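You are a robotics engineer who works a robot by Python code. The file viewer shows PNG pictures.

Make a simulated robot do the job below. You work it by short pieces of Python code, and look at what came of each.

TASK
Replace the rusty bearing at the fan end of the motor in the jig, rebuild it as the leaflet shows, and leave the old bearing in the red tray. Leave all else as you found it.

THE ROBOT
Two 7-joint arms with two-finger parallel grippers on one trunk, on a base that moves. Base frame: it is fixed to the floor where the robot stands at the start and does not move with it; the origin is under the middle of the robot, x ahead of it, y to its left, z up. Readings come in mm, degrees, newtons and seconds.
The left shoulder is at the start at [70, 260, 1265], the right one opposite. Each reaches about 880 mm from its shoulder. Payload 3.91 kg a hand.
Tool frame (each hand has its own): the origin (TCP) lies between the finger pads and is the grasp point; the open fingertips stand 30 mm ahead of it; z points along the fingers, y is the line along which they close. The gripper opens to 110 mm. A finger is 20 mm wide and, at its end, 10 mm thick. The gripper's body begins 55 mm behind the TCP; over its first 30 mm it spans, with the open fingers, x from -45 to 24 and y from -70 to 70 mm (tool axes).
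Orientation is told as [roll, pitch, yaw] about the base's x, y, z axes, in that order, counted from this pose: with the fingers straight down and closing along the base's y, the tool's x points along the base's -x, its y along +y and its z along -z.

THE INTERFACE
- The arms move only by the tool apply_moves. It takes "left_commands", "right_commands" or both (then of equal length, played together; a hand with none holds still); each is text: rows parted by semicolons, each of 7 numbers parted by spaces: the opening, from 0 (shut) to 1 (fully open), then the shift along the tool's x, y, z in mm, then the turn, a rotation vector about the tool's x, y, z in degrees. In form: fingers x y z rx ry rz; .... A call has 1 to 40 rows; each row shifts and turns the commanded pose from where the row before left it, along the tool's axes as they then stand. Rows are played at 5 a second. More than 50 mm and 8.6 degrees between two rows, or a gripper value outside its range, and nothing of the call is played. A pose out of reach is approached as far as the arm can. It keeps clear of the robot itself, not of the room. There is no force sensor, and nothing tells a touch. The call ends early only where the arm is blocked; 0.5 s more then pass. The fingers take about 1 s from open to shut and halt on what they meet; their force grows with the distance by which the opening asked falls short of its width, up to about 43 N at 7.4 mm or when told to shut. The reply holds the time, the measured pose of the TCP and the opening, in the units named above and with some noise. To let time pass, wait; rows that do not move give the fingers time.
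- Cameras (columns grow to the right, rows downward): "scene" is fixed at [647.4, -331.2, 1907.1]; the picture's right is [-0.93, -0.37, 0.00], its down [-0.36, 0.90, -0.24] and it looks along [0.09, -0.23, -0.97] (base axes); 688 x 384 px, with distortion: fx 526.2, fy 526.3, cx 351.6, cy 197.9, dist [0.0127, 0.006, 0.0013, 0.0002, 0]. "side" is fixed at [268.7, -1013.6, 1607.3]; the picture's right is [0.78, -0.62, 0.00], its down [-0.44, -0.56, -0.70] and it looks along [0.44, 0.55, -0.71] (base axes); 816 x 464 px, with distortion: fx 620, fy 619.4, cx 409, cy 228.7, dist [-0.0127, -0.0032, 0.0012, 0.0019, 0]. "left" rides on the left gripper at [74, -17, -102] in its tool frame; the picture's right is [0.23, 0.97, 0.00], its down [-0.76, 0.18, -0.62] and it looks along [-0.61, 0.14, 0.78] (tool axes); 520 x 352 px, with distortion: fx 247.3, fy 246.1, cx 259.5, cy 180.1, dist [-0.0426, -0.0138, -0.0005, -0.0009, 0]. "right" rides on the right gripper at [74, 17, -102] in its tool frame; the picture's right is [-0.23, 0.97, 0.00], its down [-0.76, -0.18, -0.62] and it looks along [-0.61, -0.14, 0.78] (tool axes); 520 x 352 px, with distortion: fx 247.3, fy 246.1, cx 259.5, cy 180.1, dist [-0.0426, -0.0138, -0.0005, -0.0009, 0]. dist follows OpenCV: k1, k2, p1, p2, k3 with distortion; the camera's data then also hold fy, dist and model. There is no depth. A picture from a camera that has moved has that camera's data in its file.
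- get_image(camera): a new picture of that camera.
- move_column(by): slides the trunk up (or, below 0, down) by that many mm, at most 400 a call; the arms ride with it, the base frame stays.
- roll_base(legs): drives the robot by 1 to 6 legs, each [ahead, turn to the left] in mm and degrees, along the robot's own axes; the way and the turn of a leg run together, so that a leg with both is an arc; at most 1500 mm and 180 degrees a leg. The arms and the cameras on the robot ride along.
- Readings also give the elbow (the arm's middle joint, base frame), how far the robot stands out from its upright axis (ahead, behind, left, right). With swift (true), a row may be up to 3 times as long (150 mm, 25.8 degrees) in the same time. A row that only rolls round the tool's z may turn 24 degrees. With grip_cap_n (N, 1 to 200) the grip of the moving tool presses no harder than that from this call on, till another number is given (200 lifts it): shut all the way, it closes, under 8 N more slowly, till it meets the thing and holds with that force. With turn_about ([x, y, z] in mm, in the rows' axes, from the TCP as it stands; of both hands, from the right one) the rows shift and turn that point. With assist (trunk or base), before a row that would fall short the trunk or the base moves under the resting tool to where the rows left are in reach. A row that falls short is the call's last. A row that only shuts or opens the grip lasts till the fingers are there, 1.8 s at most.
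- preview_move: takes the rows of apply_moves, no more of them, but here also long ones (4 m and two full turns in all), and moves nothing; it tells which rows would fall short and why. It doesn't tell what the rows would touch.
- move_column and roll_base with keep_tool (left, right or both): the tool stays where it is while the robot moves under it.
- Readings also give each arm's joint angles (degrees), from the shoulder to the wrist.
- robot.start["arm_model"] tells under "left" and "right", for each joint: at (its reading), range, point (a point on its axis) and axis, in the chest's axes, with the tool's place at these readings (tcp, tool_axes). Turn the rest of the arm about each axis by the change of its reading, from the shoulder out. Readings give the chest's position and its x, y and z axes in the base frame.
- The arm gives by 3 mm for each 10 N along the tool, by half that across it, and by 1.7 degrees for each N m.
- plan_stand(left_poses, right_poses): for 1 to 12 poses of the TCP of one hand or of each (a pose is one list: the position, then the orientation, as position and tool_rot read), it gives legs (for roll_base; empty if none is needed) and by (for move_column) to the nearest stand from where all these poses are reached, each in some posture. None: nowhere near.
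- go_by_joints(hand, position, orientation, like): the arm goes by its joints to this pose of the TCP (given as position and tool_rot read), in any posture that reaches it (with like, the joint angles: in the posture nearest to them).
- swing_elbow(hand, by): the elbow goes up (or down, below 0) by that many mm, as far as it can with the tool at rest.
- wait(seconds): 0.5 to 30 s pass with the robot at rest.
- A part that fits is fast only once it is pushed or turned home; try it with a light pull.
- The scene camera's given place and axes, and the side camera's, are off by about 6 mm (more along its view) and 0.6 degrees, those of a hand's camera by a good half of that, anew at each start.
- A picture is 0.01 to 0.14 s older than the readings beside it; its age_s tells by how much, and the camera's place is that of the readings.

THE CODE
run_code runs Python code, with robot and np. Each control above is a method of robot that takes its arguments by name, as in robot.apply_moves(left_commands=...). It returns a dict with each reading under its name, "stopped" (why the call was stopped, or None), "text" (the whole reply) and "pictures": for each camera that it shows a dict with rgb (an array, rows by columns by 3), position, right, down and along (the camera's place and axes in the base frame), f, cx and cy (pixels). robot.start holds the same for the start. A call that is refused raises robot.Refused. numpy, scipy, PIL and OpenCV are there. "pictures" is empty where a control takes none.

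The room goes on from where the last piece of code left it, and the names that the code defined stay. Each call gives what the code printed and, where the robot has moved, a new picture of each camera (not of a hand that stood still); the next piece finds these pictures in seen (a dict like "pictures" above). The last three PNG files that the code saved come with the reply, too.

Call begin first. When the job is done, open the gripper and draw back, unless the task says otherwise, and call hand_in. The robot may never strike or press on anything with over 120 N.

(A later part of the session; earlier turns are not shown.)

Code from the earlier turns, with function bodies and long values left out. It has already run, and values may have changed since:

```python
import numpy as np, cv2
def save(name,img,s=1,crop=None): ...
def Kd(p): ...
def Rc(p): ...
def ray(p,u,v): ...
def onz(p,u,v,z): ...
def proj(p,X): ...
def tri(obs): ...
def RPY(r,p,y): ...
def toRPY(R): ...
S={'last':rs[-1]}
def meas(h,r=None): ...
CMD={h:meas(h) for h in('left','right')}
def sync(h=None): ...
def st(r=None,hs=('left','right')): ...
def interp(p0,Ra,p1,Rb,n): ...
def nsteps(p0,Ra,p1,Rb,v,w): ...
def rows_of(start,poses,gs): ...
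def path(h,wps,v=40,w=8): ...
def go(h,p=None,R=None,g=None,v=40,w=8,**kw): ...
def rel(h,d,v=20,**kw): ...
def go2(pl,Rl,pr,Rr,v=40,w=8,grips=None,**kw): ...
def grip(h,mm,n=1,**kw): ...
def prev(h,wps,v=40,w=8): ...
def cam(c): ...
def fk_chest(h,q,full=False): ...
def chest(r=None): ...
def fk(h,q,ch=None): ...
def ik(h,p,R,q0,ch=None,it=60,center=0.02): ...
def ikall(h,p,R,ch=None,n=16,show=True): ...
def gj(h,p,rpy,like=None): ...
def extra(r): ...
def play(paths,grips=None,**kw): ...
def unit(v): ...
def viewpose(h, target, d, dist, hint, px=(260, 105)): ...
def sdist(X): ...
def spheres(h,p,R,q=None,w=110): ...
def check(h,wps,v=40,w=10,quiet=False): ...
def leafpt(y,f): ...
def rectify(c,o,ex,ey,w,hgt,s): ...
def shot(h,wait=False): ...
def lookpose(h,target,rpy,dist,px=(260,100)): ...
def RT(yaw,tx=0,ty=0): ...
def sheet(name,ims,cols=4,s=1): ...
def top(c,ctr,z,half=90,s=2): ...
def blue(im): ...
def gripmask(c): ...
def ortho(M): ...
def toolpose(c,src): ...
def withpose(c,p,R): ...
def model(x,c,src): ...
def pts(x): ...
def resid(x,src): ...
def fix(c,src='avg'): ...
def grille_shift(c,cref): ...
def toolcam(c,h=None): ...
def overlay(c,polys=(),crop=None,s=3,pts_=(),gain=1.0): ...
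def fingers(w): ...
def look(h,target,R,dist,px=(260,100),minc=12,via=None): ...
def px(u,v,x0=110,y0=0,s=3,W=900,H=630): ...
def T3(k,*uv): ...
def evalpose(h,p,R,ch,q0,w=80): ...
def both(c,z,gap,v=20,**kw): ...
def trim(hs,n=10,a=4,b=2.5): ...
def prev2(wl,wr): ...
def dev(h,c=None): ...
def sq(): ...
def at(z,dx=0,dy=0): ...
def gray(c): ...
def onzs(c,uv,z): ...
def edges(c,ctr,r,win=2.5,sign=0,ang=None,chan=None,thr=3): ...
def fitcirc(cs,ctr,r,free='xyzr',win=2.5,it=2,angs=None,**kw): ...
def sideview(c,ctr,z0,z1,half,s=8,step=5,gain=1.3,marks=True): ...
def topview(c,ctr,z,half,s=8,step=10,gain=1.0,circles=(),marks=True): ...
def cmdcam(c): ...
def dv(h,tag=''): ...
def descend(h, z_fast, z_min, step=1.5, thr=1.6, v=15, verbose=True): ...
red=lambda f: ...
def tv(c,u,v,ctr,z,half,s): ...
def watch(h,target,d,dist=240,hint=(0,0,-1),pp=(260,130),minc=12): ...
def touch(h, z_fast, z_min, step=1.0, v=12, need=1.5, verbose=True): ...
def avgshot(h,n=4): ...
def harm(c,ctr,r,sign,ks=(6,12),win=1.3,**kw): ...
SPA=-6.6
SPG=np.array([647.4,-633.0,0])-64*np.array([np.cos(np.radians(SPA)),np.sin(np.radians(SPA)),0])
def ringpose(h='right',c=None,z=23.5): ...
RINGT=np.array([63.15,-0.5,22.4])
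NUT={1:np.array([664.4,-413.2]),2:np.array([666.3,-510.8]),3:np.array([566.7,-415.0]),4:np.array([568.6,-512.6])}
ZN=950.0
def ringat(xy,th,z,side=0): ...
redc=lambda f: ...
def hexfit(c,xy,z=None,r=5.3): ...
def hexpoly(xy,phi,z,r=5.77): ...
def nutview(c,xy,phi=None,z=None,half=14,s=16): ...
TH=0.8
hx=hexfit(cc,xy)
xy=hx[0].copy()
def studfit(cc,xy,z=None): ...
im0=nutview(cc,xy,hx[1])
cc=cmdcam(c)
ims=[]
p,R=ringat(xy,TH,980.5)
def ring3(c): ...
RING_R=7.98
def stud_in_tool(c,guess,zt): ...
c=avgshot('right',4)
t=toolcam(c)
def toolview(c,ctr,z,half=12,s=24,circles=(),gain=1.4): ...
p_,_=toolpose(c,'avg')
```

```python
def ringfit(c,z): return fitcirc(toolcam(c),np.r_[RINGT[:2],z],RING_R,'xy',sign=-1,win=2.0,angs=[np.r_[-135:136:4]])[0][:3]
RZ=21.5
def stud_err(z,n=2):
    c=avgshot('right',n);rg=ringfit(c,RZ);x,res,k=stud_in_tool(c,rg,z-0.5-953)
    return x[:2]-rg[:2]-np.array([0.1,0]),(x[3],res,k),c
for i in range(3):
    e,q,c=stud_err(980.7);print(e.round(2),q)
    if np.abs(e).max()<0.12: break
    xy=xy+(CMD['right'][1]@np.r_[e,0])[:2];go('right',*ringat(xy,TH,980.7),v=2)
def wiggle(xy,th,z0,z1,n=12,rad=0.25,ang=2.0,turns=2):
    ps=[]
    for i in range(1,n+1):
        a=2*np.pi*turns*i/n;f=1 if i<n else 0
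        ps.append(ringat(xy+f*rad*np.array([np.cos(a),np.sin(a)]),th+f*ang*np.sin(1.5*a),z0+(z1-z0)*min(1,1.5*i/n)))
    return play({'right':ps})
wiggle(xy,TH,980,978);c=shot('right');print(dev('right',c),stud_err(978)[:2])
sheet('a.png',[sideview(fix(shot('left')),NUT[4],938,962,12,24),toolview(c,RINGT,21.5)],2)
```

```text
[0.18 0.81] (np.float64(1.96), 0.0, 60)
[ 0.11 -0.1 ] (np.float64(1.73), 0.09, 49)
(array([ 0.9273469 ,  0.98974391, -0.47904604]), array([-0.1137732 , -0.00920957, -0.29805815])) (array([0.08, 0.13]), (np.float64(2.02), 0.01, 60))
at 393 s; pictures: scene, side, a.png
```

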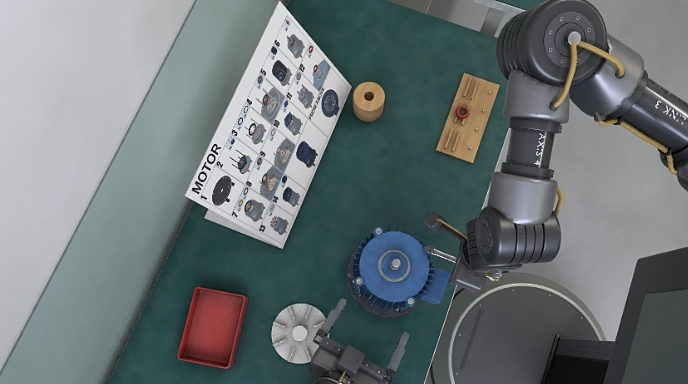

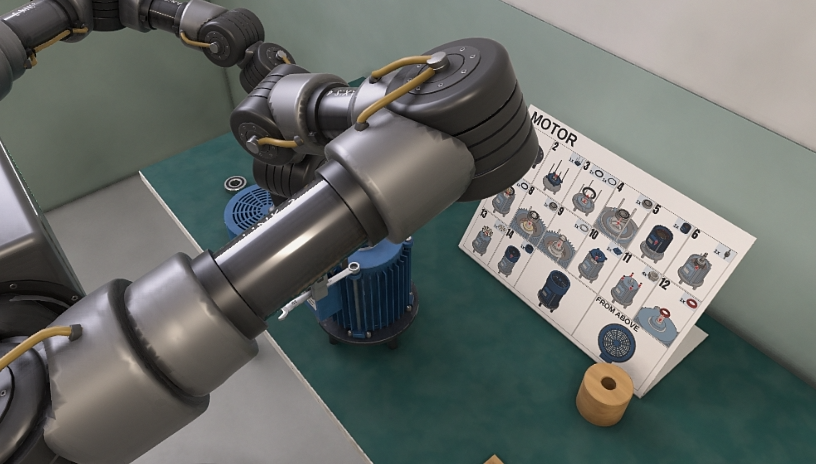

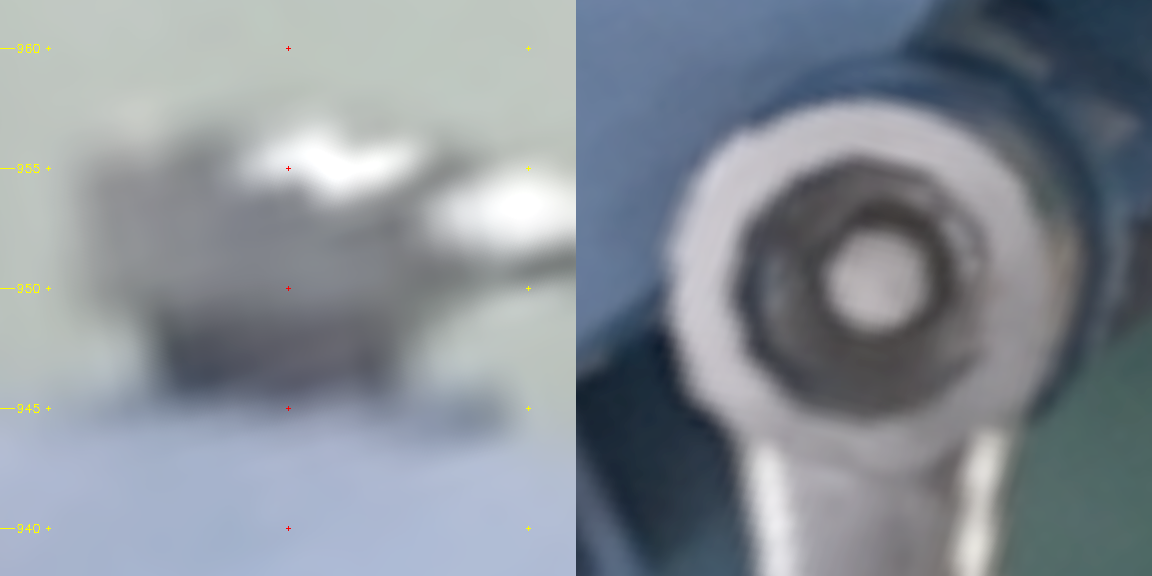

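```python
wiggle(xy,TH,978,975,n=9,rad=0.1,ang=1.0);c=shot('right');print(dev('right',c),stud_err(975)[:2])
ims=[sideview(fix(shot('left')),NUT[4],938,962,12,24)];L0=avgshot('left',2)
def motor_shift(a,b,box=(205,20,330,110)):
    x0,y0,x1,y1=box;return np.round(cv2.phaseCorrelate(gray(a)[y0:y1,x0:x1],gray(b)[y0:y1,x0:x1])[0],2)
def turn(xy,th0,th1,z,step=2):
    n=max(1,int(np.ceil(abs(th1-th0)/step)));return play({'right':[ringat(xy,th0+(th1-th0)*i/n,z) for i in range(1,n+1)]})
def load(tag=''):
    c=shot('right');e,r_=dev('right',c);R=CMD['right'][1];et=R.T@e;rg=ringfit(c,RZ)
    print(tag,'tool dev',et.round(1),'rot',r_.round(2),'ring',rg[:2].round(2),'w',S['last']['right_width'],'motor',motor_shift(L0,shot('left')));return et,r_,rg
th=TH
for k in range(8):
    turn(xy,th,th+2,975);th+=2;et,r_,rg=load(round(th,1))
    if abs(et[1])>3 or abs(r_[2])>2: break
sheet('a.png',ims+[toolview(shot('right'),RINGT,21.5)],2)
```

```text
(array([1.25978434, 0.09757285, 0.42075401]), array([-0.15651391,  0.16491669, -0.02603238])) (array([0.24, 0.03]), (np.float64(2.01), 0.01, 60))
2.8 tool dev [ 1.4 -0.6  0.9] rot [-0.15  0.03 -0.  ] ring [62.91 -0.55] w 9.4 motor [0.45 0.02]
4.8 tool dev [ 0.5 -0.5  0.7] rot [-0.09  0.05  0.03] ring [62.95 -0.59] w 9.4 motor [0.25 0.09]
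6.8 tool dev [0.6 0.4 0.4] rot [-0.21  0.07  0.09] ring [62.97 -0.6 ] w 9.4 motor [ 0.76 -0.16]
8.8 tool dev [ 0.6  0.4 -0.3] rot [-0.08  0.08 -0.01] ring [62.96 -0.58] w 9.4 motor [ 0.83 -0.08]
10.8 tool dev [ 0.9 -0.6  0.6] rot [-0.05  0.07  0.21] ring [62.96 -0.6 ] w 9.4 motor [ 0.73 -0.21]
12.8 tool dev [ 1.  -0.2  0.7] rot [ 0.    0.17 -0.22] ring [62.96 -0.58] w 9.4 motor [ 0.68 -0.11]
14.8 tool dev [ 0.6  0.2 -0.2] rot [-0.02  0.24 -0.06] ring [62.96 -0.6 ] w 9.4 motor [ 0.74 -0.17]
16.8 tool dev [ 0.8 -0.2  0.3] rot [ 0.22 -0.15  0.03] ring [62.95 -0.59] w 9.4 motor [ 0.41 -0.42]
at 400 s; pictures: scene, right, side, a.png
```

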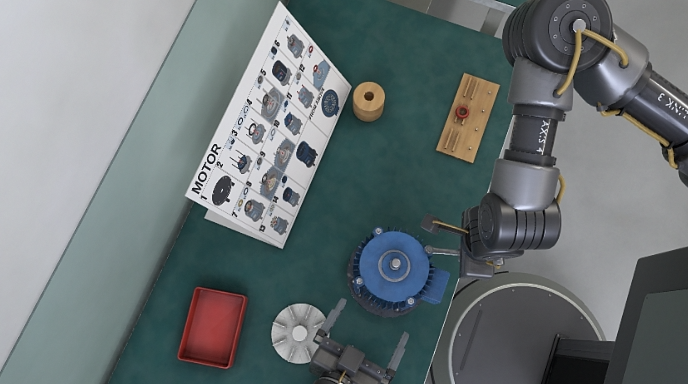

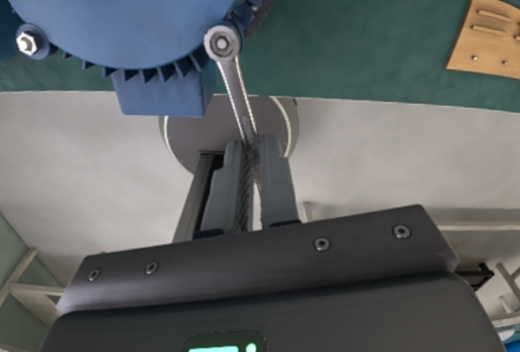

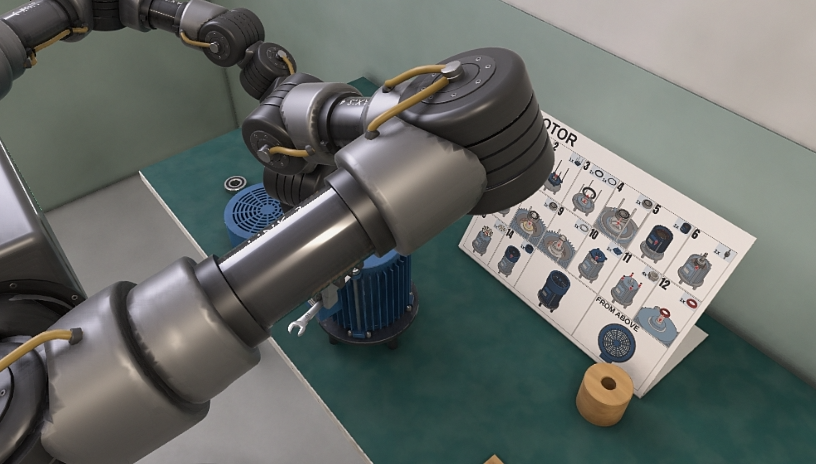

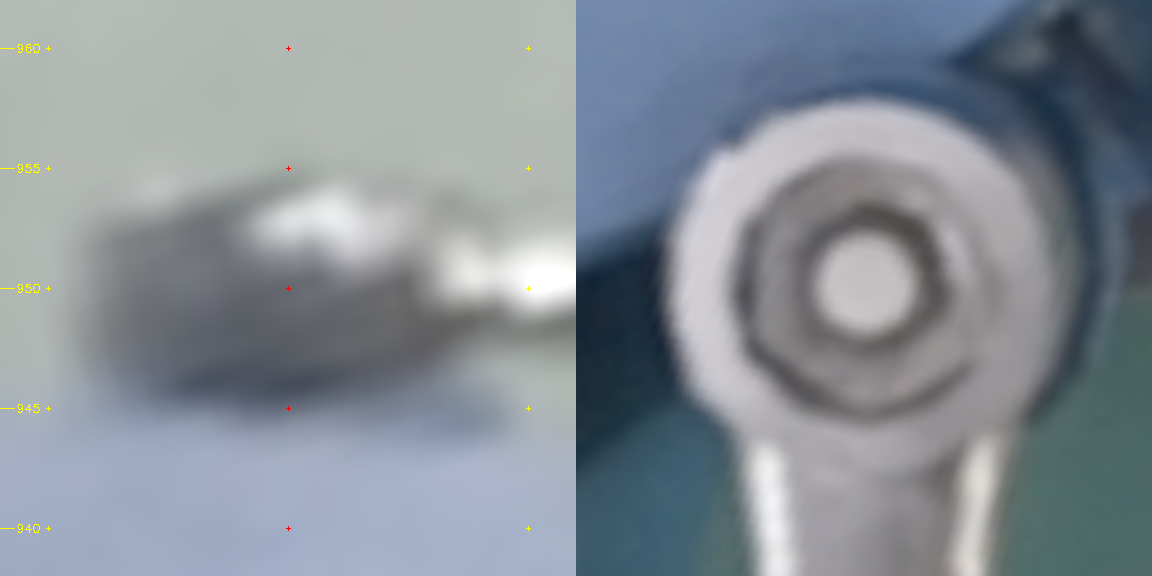

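```python
for k in range(4):
    turn(xy,th,th+8,975.2);th+=8;et,r_,rg=load(round(th,1))
    if abs(et[1])>3 or abs(r_[2])>2: break
def liftoff(xy,th,back=-2):
    turn(xy,th,th+back,975.4,1);go('right',*ringat(xy,th+back,979),v=1.5);go('right',*ringat(xy,th+back,986),v=3)
liftoff(xy,th)
go('right',*ringat(xy,th,986,side=-17),v=8);c=avgshot('right',3);cc=cmdcam(c);hx=hexfit(cc,xy);print(hx,xy,ring3(c))
save('a.png',nutview(cc,hx[0],hx[1],half=25,s=16))
```

```text
24.8 tool dev [1.1 1.7 1. ] rot [-0.3   0.38  0.38] ring [62.93 -0.6 ] w 9.4 motor [ 0.72 -0.22]
32.8 tool dev [ 0.1 -0.2  0.4] rot [-0.   -0.08  0.03] ring [62.95 -0.57] w 9.4 motor [ 0.82 -0.14]
40.8 tool dev [ 0.6  1.6 -0.4] rot [-0.12  0.26 -0.05] ring [62.95 -0.54] w 9.4 motor [ 0.67 -0.14]
48.8 tool dev [0.4 1.4 0.2] rot [-0.13  0.14  0.12] ring [62.93 -0.58] w 9.4 motor [ 0.87 -0.15]
(array([ 566.39, -513.49]), np.float64(48.9), np.float64(5.38), np.float64(0.301)) [ 567.00129182 -513.09740785] [63.01 -0.71 21.81]
at 409 s; pictures: scene, right, side, a.png
```

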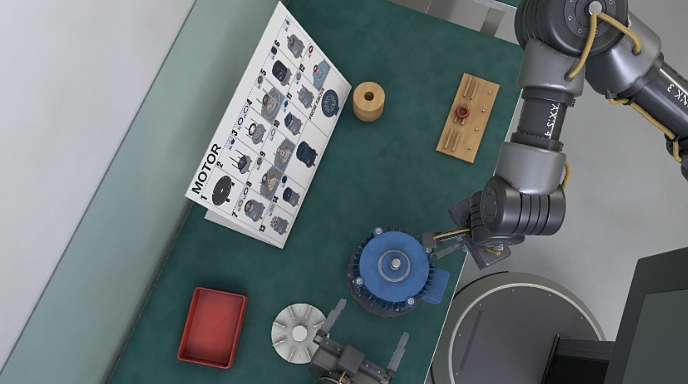

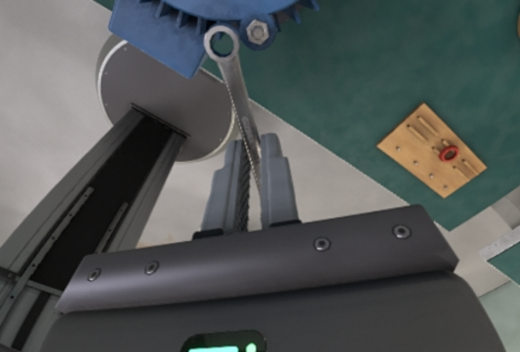

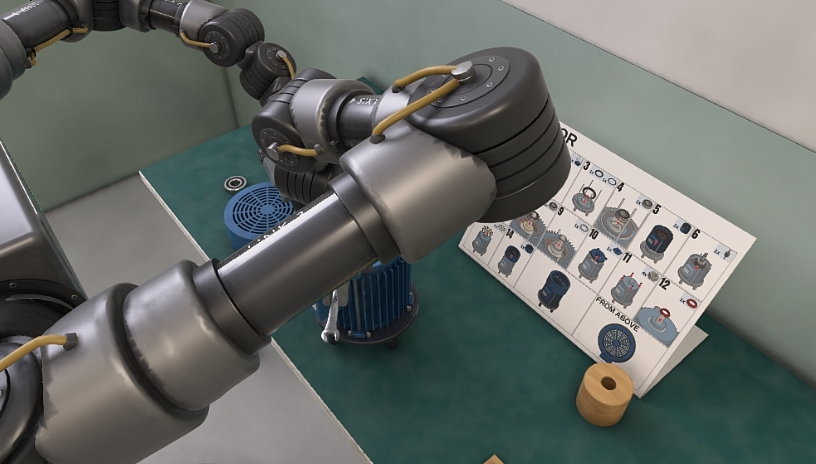

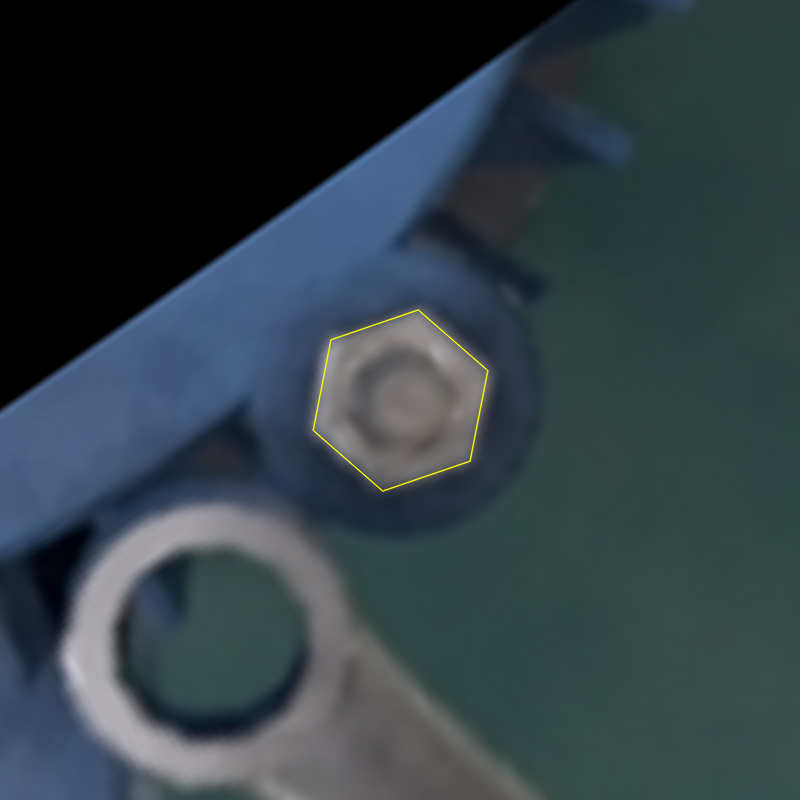

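```python
PHI={4:48.9};XYC={4:xy.copy()}
go('left',[620,-200,1030],None);go('left',[600,-120,1050],[0,0,180])
def rsafe(wps,minc=8,ign=('shaft','motor')):
    em,mm,mn=check('right',wps,quiet=True)
    bad={k:v for k,v in mn.items() if v<minc and k not in ign}
    if em>2 or bad: raise RuntimeError('path %s %s %s'%(em,mm,mn))
def measure_nut(n,th,z=986):
    xy=XYC.get(n,NUT[n]+[-1,-0.3])
    p0=CMD['right'][0].copy();p0[2]=1030
    p,R=ringat(xy,th,1030,side=-17);q=p.copy();q[2]=z
    wps=[(p0,None),(p,R),(q,R)];rsafe(wps);play({'right':path('right',wps,v=25)})
    c=avgshot('right',3);cc=cmdcam(c);hx=hexfit(cc,xy);return hx,cc
def engage(n,th_pref):
    hx,cc=measure_nut(n,th_pref);xy=hx[0].copy();phi=hx[1]
    th=th_pref+((phi-0.5-th_pref+15)%30-15);print('nut',n,hx,'th',round(th,1));im=nutview(cc,xy,phi,half=12,s=16)
    go('right',*ringat(xy,th,984),v=8);z=981.3;go('right',*ringat(xy,th,z),v=2)
    for i in range(4):
        e,q,c=stud_err(z);print(' stud',e.round(2),q)
        if np.abs(e).max()<0.15 or np.abs(e).max()>1.5: break
        xy=xy+(CMD['right'][1]@np.r_[e,0])[:2];go('right',*ringat(xy,th,z),v=2)
    XYC[n]=xy
    return xy,th,phi,np.abs(e).max()<0.3,[im,toolview(c,RINGT,RZ,s=16)]
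def seat(xy,th):
    r0=ring3(avgshot('right',2));wiggle(xy,th,980,977.8);c=avgshot('right',2);e,r_=dev('right',c);pitch=(CMD['right'][1].T@r_)[1];r1=ring3(c)
    print(' seat1 pitch %.2f'%pitch,e.round(1),r0,r1,stud_err(978)[0].round(2))
    return pitch,r1[2]-r0[2],c
xy,th,phi,ok,ims=engage(1,-90)
if ok: pitch,dz,c=seat(xy,th);ims.append(toolview(c,RINGT,RZ,s=16))
sheet('a.png',ims,3);st()
```

```text
nut 1 (array([ 663.68, -413.24]), np.float64(1.4), np.float64(5.39), np.float64(0.267)) th -89.1
 stud [-0.4  -0.47] (np.float64(1.08), 0.14, 60)
 stud [0.25 0.38] (np.float64(1.56), 0.16, 57)
 stud [0.23 0.28] (np.float64(1.5), 0.09, 46)
 stud [-0.46 -0.13] (np.float64(1.64), 0.08, 60)
left [600.9, -121.6, 1050.3] [-0.2, -0.3, 179.9] w 109.7 err [ 0.9 -1.6  0.3] [ 0.2  0.3 -0.1] q [127.1, 40.9, -126.5, 114.9, -69.5, 20.6, -21.3]
right [664.3, -348.0, 979.4] [-0.3, 0.0, 90.5] w 9.4 err [ 2.2  1.7 -1.9] [ 0.  -0.3 -0.4] q [106.6, -19.1, -116.5, 61.4, -68.6, 28.5, 81.7]
at 424 s; pictures: scene, right, left, side, a.png
```

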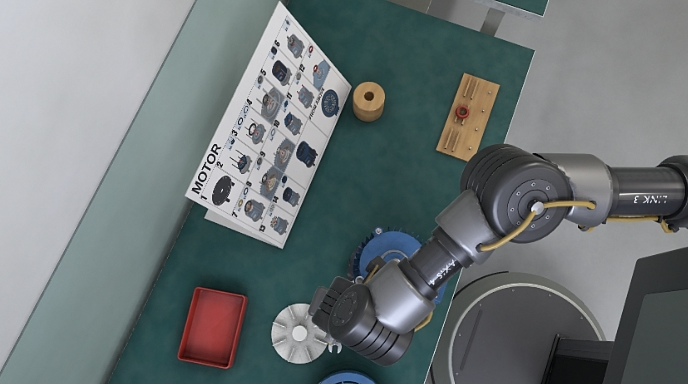

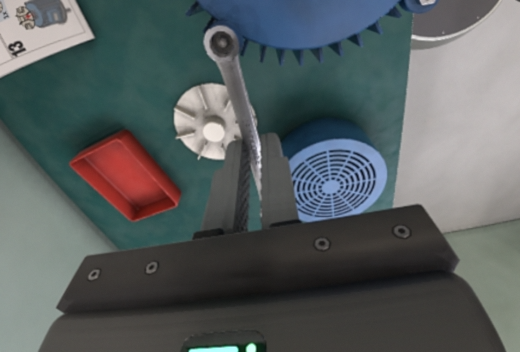

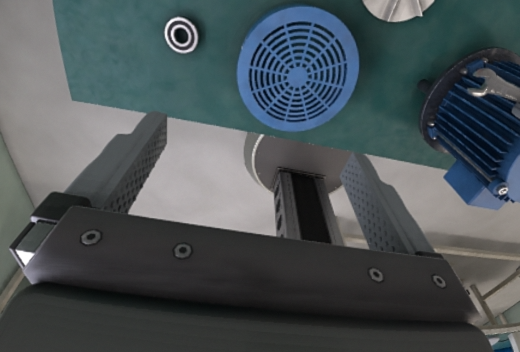

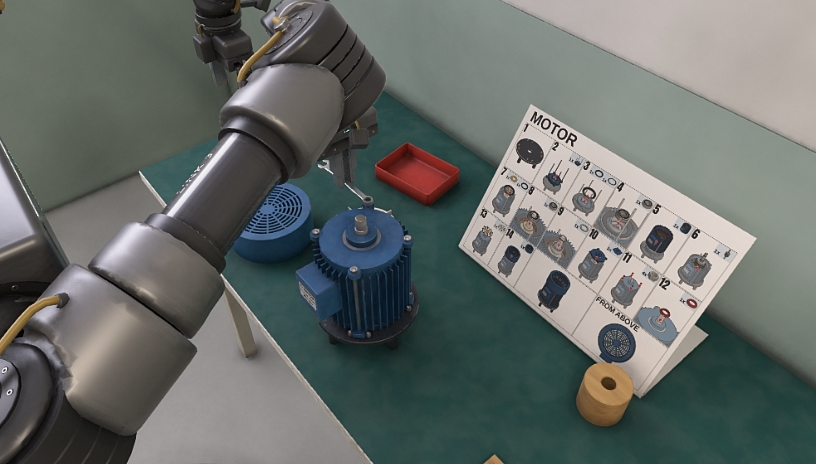

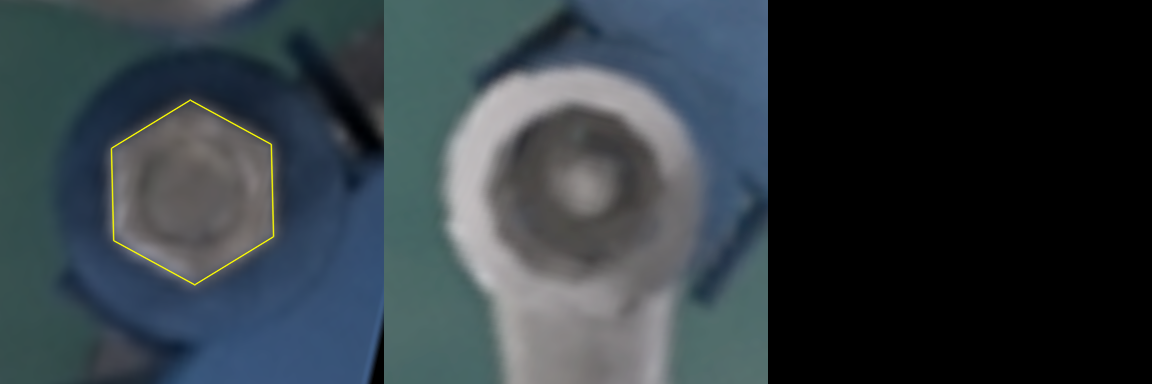

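```python
def seat(xy,th,z0=980.5,z1=978,rad=0.35):
    r0=ring3(avgshot('right',2));wiggle(xy,th,z0,z1,n=16,rad=rad);c=avgshot('right',2);e,r_=dev('right',c);pitch=(CMD['right'][1].T@r_)[1];r1=ring3(c)
    print(' seat pitch %.2f'%pitch,e.round(1),r0,r1,stud_err(z1)[0].round(2))
    return pitch,r1[2]-r0[2],c
xy=xy+(CMD['right'][1]@np.r_[0.17,-0.1,0])[:2]
print('free pitch',(CMD['right'][1].T@dev('right')[1]).round(2))
pitch,dz,c=seat(xy,th,981.3,978.3);ims=[toolview(c,RINGT,RZ,s=16)]
sheet('a.png',ims,2)
```

```text
free pitch [0.29 0.04 0.32]
 seat pitch 0.42 [2.2 0.6 0.7] [63.09 -0.46 20.33] [63.09 -0.22 18.98] [0.17 0.53]
at 429 s; pictures: scene, side, a.png
```

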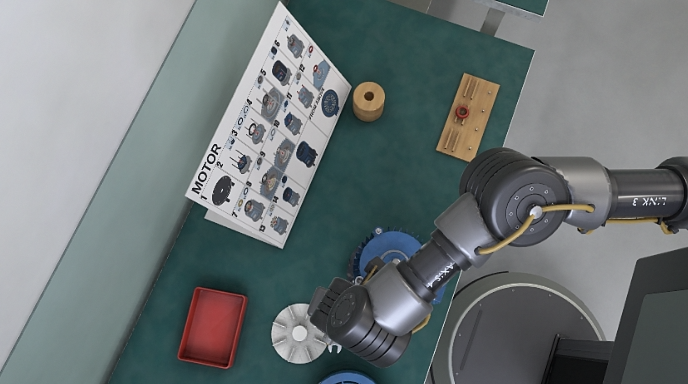

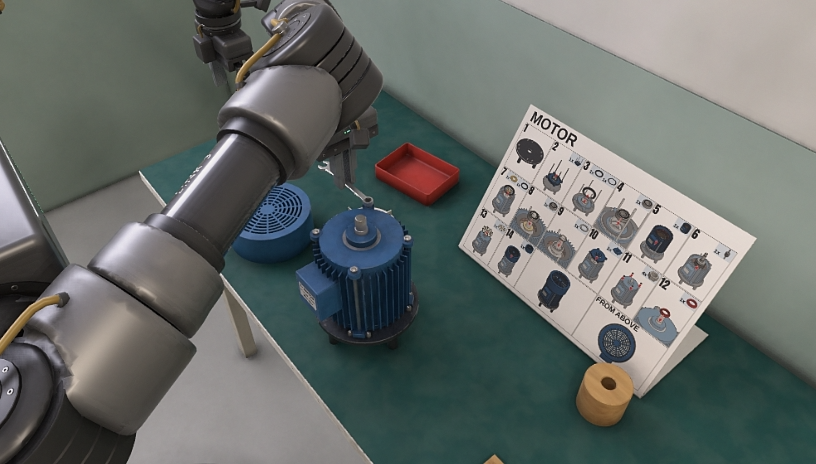

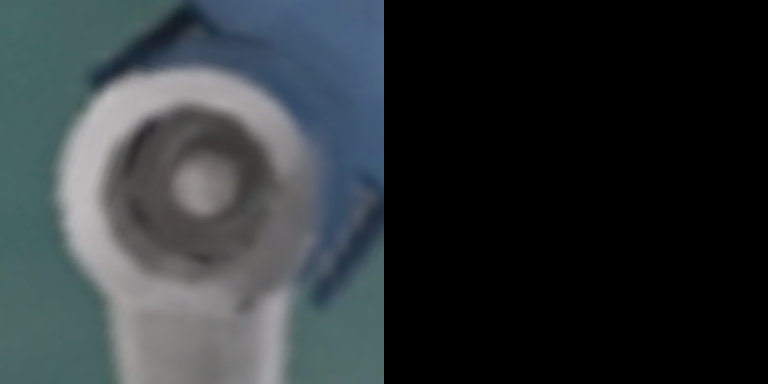

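```python
e=stud_err(979,3)[0];print(e)
xy=xy+(CMD['right'][1]@np.r_[0.15,0.5,0])[:2]
pitch,dz,c=seat(xy,th,979.3,978.3,rad=0.25);ims=[toolview(c,RINGT,RZ,s=24)]
sheet('a.png',ims,2)
```

```text
[0.06 0.39]
 seat pitch 0.35 [ 1.2  1.1 -0.9] [63.1  -0.31 19.3 ] [63.07 -0.43 19.55] [0.26 0.29]
at 435 s; pictures: scene, side, a.png
```

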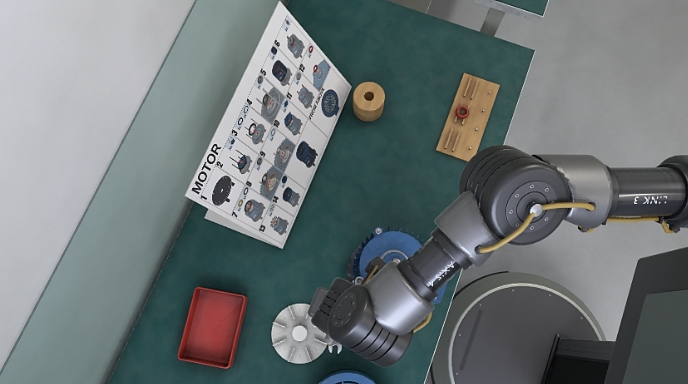

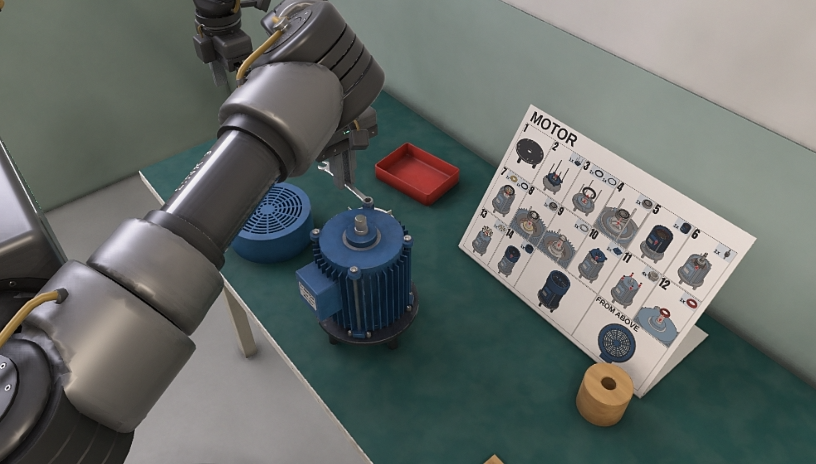

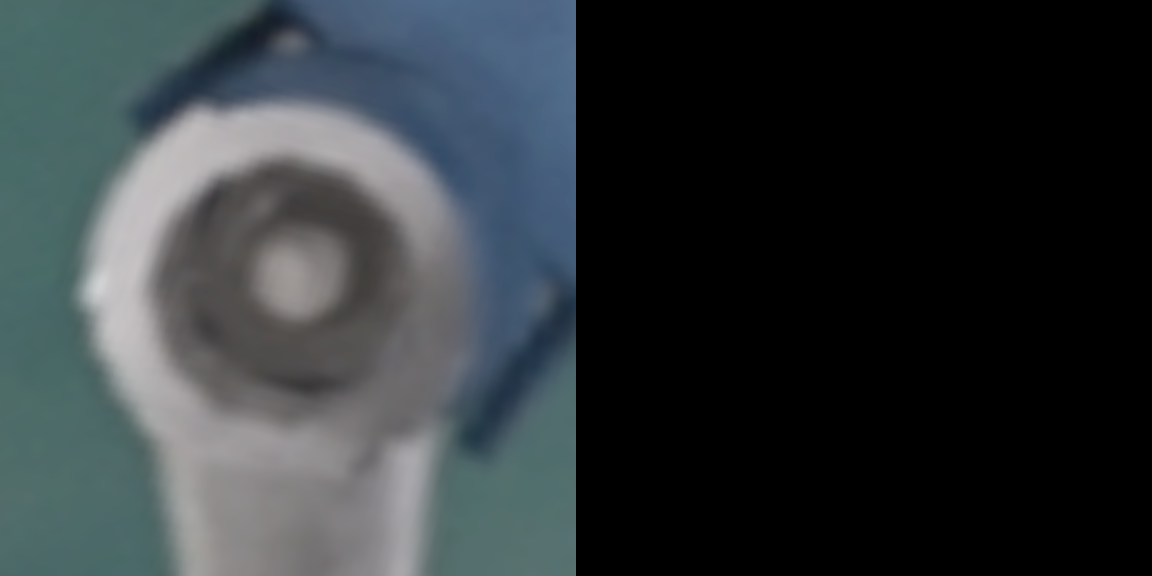

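```python
def nudge_test(xy,th,z,d=0.9):
    o=[]
    for s_ in(1,-1):
        go('right',*ringat(xy+(CMD['right'][1]@np.r_[0,s_*d,0])[:2],th,z),v=1);o.append(stud_err(z)[0])
    go('right',*ringat(xy,th,z),v=1);o.append(stud_err(z)[0]);print(' nudge',np.round(o,2).tolist());return abs(o[0][1]-o[1][1])
print(nudge_test(xy,th,978.3),dev('right'))
```

```text
nudge [[0.31, 0.33], [0.34, 0.54], [0.31, 0.44]]
0.20999999999999996 (array([ 1.37315682,  1.12394358, -0.87823995]), array([-0.26673925, -0.29313329, -0.07297663]))
at 438 s; pictures: scene, side
```

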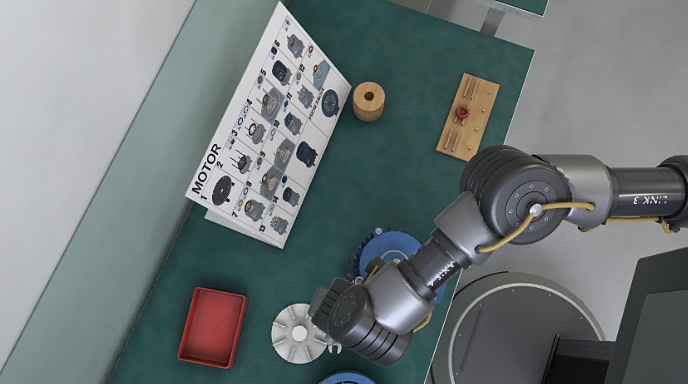

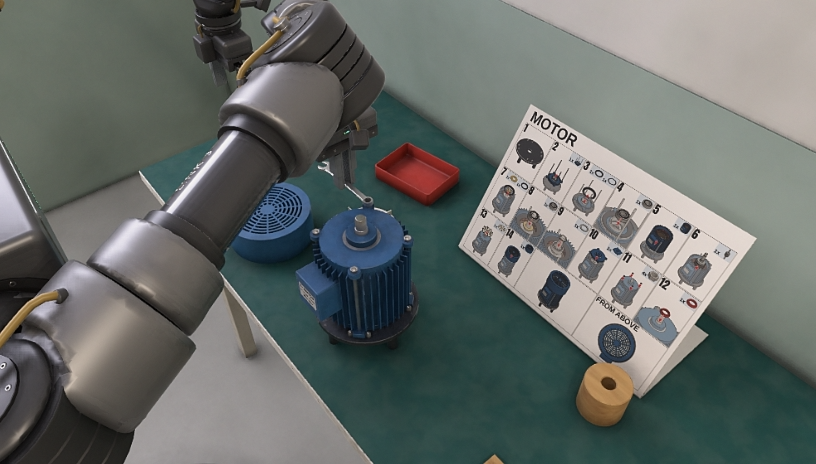

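```python
ims=[toolview(avgshot('right',2),RINGT,RZ,s=20)]
for z0,z1 in((978.3,976.5),(976.5,975)):
    pitch,dz,c=seat(xy,th,z0,z1,rad=0.15);ims.append(toolview(c,RINGT,RZ,s=20))
    if dz<-1.2: break
sheet('a.png',ims,3)
```

```text
seat pitch 0.12 [ 1.7  1.2 -0.4] [63.05 -0.61 20.22] [62.85 -0.55 18.23] [0.83 0.84]
at 443 s; pictures: scene, side, a.png
```

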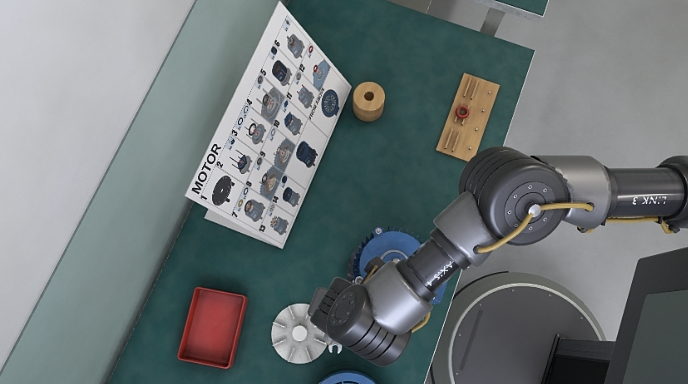

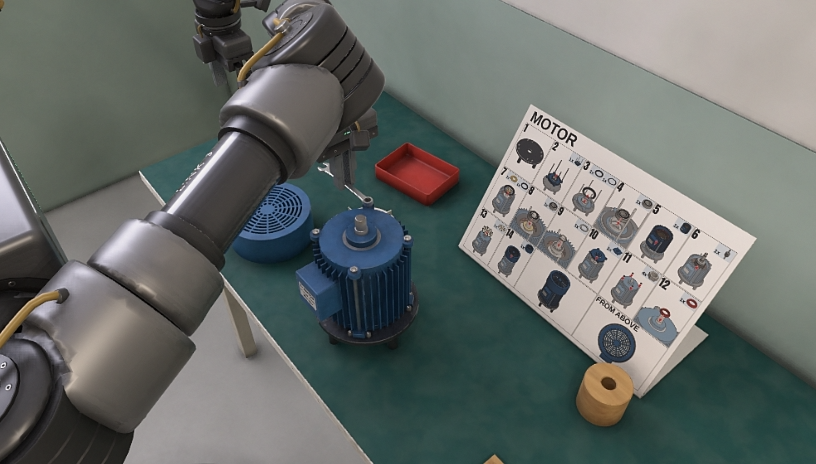

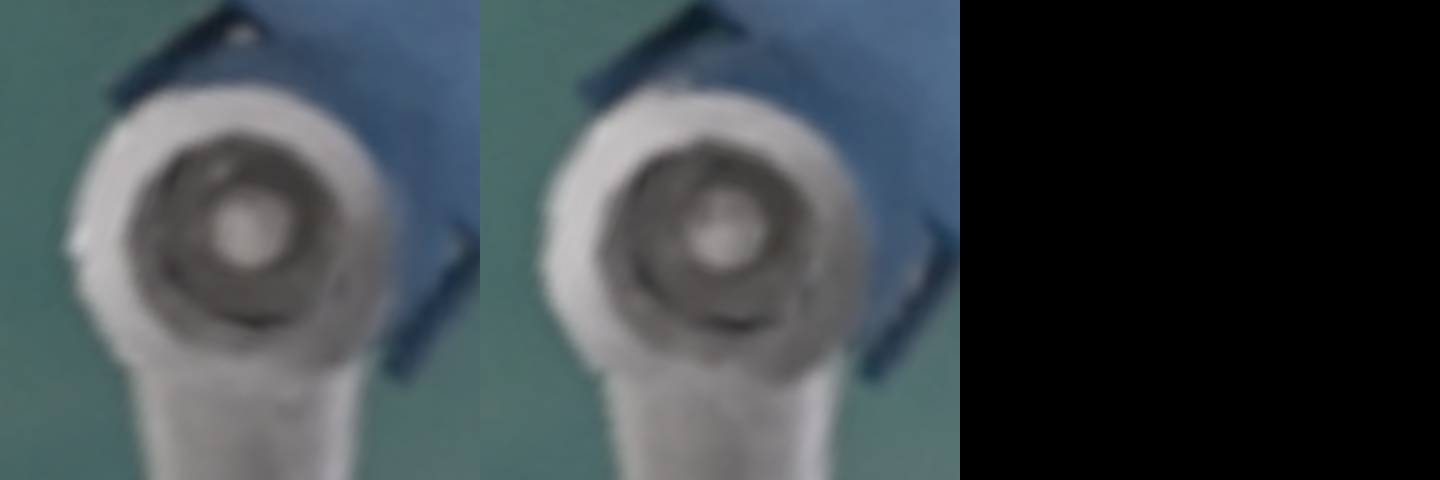

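```python
go('right',*ringat(xy,th,979),v=1.5);go('right',*ringat(xy,th,984),v=2)
grip('left',50)
p,R=viewpose('left',np.r_[NUT[1],952]+[0,20,0],[0.9,-0.45,-0.03],265,(0,0,-1),(260,110));check('left',[(p,R)]);print(p)
r=prev('left',[(p,R)])
```

```text
left end [ 542. -324.  986.] [ -6. -66. -27.] ikerr 60.6 margin 1 q [ 24.  41. -56. 143.  -1. -68.  50.] {'motor': 41, 'tbox': 75, 'block': 511, 'tray': 317, 'cowl': 149, 'fan': 227, 'shaft': 92, 'board': 460, 'table': 175, 'leaf': 369}
[ 541.7769431  -323.92526338  986.10018537]
left hand would fall short: row 17, 18, 19, 20 (row 17: joint 4 at its end (1 is at the shoulder); short by 6.0 mm and 4.0 degrees; the last pose is in reach with the trunk moved by 50.0 mm; with assist the robot looks for a place from which the rows are in reach)
at 446 s; pictures: scene, right, left, side
```

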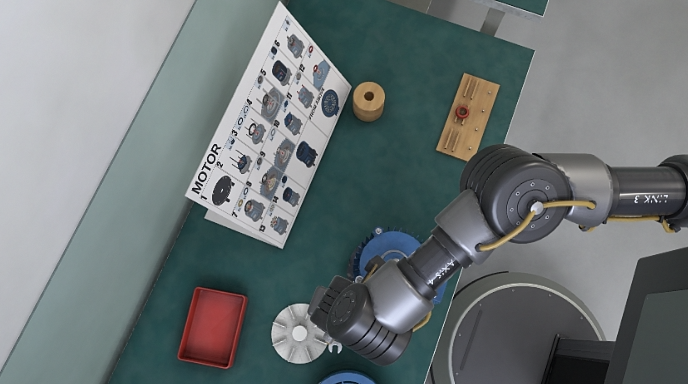

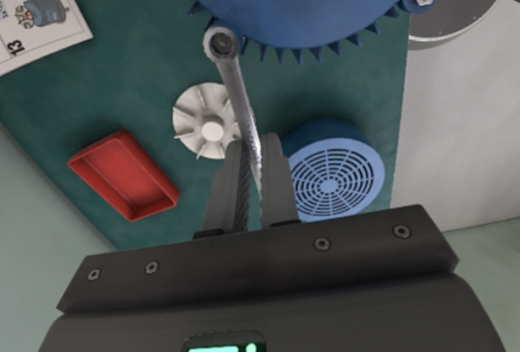

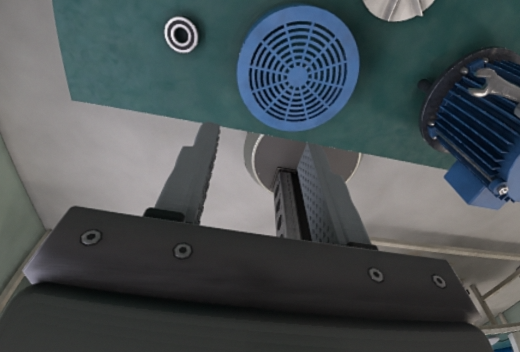

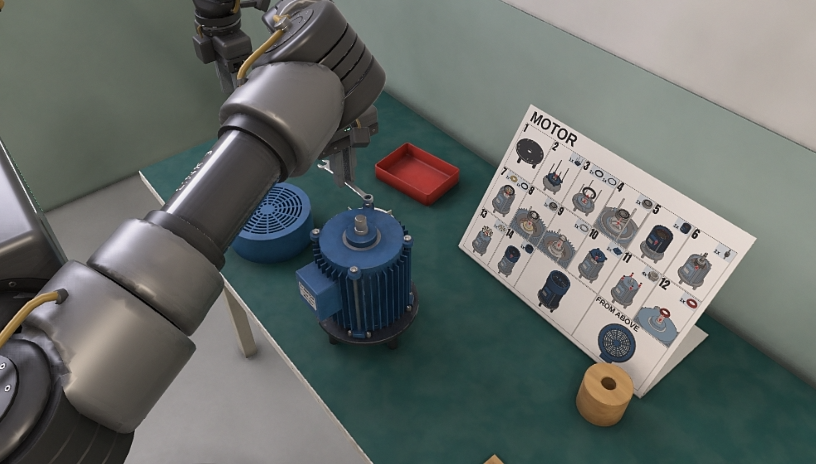

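```python
p0=CMD['right'][0].copy();p0[2]=1035
wps=[(p0,None),(SPG+[0,-25,1035],[0,0,180+SPA]),(SPG+[0,-15,860],None),(SPG+[0,0,790],None)];rsafe(wps);play({'right':path('right',wps,v=25)})
go('right',SPG+[0,0,775],None,v=3);go('right',SPG+[0,0,770.3],None,v=1);dv('right');print(ring3(avgshot('right',2)))
grip('right',20,3);go('right',SPG+[0,0,780],None,v=4)
c=avgshot('right',3);cc=cmdcam(c);rc=fitcirc(cc,[647.4,-633,747.4],7.98,'xy',sign=-1,win=2.5,angs=[np.r_[-130:131:5]]);print(rc)
save('a.png',topview(cc,[600,-628],745,62,7))
```

```text
cmd [ 583.8 -625.6  770.3] dev [2.5 0.4 0.5] [0.  0.1 0.2] w 9.4
[62.99 -0.56 21.37]
(array([ 646.18, -631.18,  747.4 ,    7.98]), 0.01, 53)
at 457 s; pictures: scene, right, side, a.png
```

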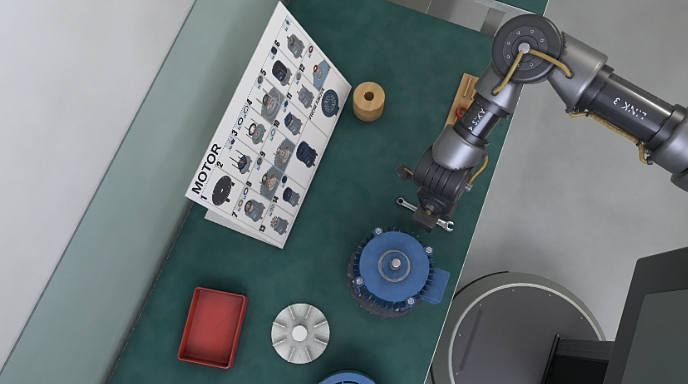

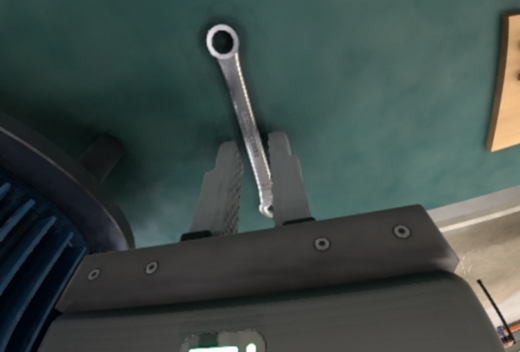

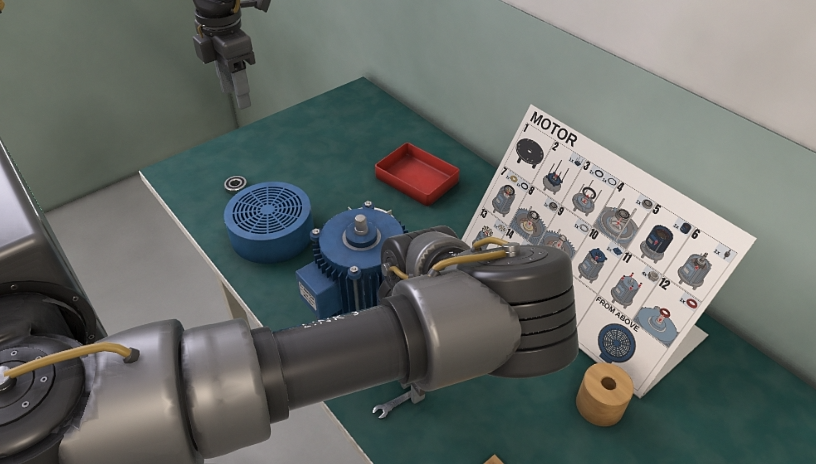

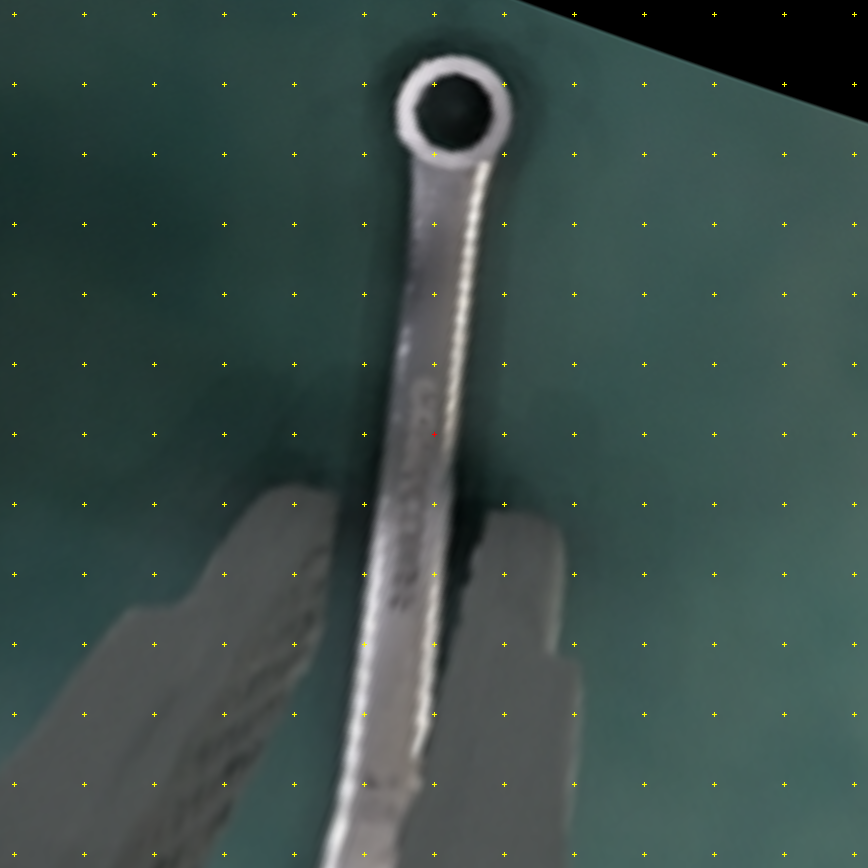

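```python
SPR=rc[0][:2].copy();LEV=42
SPG2=np.r_[SPR,0]-LEV*np.array([np.cos(np.radians(SPA)),np.sin(np.radians(SPA)),0])
go('right',SPG2+[0,0,778],None,v=8);go('right',SPG2+[0,0,770],None,v=2);dv('right');grip('right',0,3);dv('right','grip')
go('right',SPG2+[0,0,800],None,v=5)
RINGT=np.array([LEV,0,22.4]);RZ=22.4
c=avgshot('right',4);print(ring3(c),ringfit(c,RZ));RINGT=ringfit(c,RZ)
go('right',SPG2+[0,-25,1030],None,v=25);go('right',[600,-600,1030],[0,0,180]);trim('right',n=8)
c=avgshot('right',4);print(ring3(c),ringfit(c,RZ));save('a.png',toolview(c,RINGT,RZ,half=14))
```

```text
cmd [ 604.5 -626.4  770. ] dev [1.9 0.7 0.5] [-0.3 -0.1  0. ] w 19.8
grip cmd [ 604.5 -626.4  770. ] dev [1.8 1.2 0.5] [-0.2 -0.1  0.1] w 9.7
[42.22 -1.01 24.4 ] [42.65 -0.76 22.4 ]
trim right [ 2.4   0.05 -0.65 -0.03 -0.13  0.08] sd [0.63 0.44 0.71 0.12 0.13 0.1 ]
[46.33  1.46 13.15] [42.98 -0.54 22.4 ]
at 474 s; pictures: scene, right, side, a.png
```

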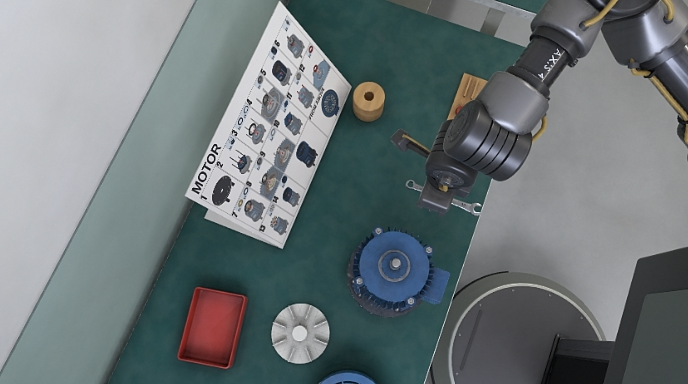

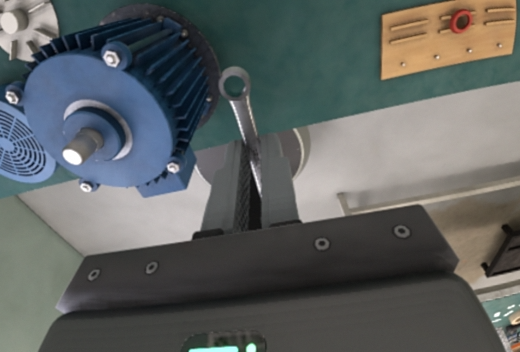

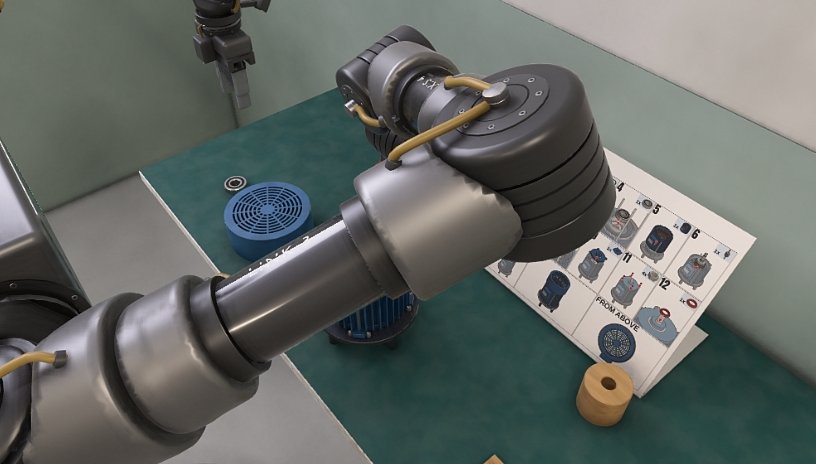

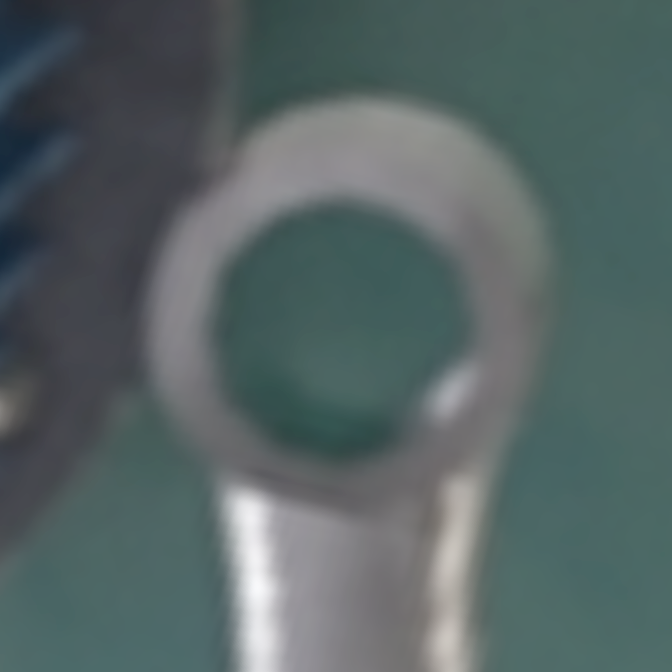

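```python
RZ=23.0
def ringfit(c,z=None): return fitcirc(toolcam(c),np.r_[RINGT[:2],RZ],5.45,'xy',sign=1,win=1.2,chan=redc,angs=[np.r_[-70:131:4]])[0][:3]
print(ringfit(c));RINGT=ringfit(c)
XYC={}
NUT0={k:v.copy() for k,v in NUT.items()}
def measure_nut(n,th,z=986):
    xy=XYC.get(n,NUT[n])
    p0=CMD['right'][0].copy();p0[2]=1030
    p,R=ringat(xy,th,1030,side=-17);q=p.copy();q[2]=z
    wps=[(p0,None),(p,R),(q,R)];rsafe(wps);play({'right':path('right',wps,v=25)})
    c=avgshot('right',3);cc=cmdcam(c);hx=hexfit(cc,xy);return hx,cc
hx,cc=measure_nut(1,-59);print(hx)
p,R=viewpose('left',np.r_[NUT[1],951],[-0.12,-1,-0.02],285,(0,0,-1),(260,105));check('left',[(p,R)]);print(p)
r=prev('left',[(p,R)])
save('a.png',nutview(cc,hx[0],hx[1],half=25,s=16))
```

```text
[42.84 -0.71 23.  ]
(array([ 665.11, -412.74]), np.float64(0.0), np.float64(5.36), np.float64(0.268))
left end [ 691. -254.  986.] [ -5. -68. -97.] ikerr 0.0 margin 12 q [ 78.  42. -87.  75. -49.  55.  39.] {'motor': 112, 'tbox': 192, 'block': 530, 'tray': 220, 'cowl': 124, 'fan': 182, 'shaft': 166, 'board': 547, 'table': 182, 'leaf': 271}
[ 691.22382673 -253.72240734  986.35078185]
every row is in reach
at 477 s; pictures: scene, right, side, a.png
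```

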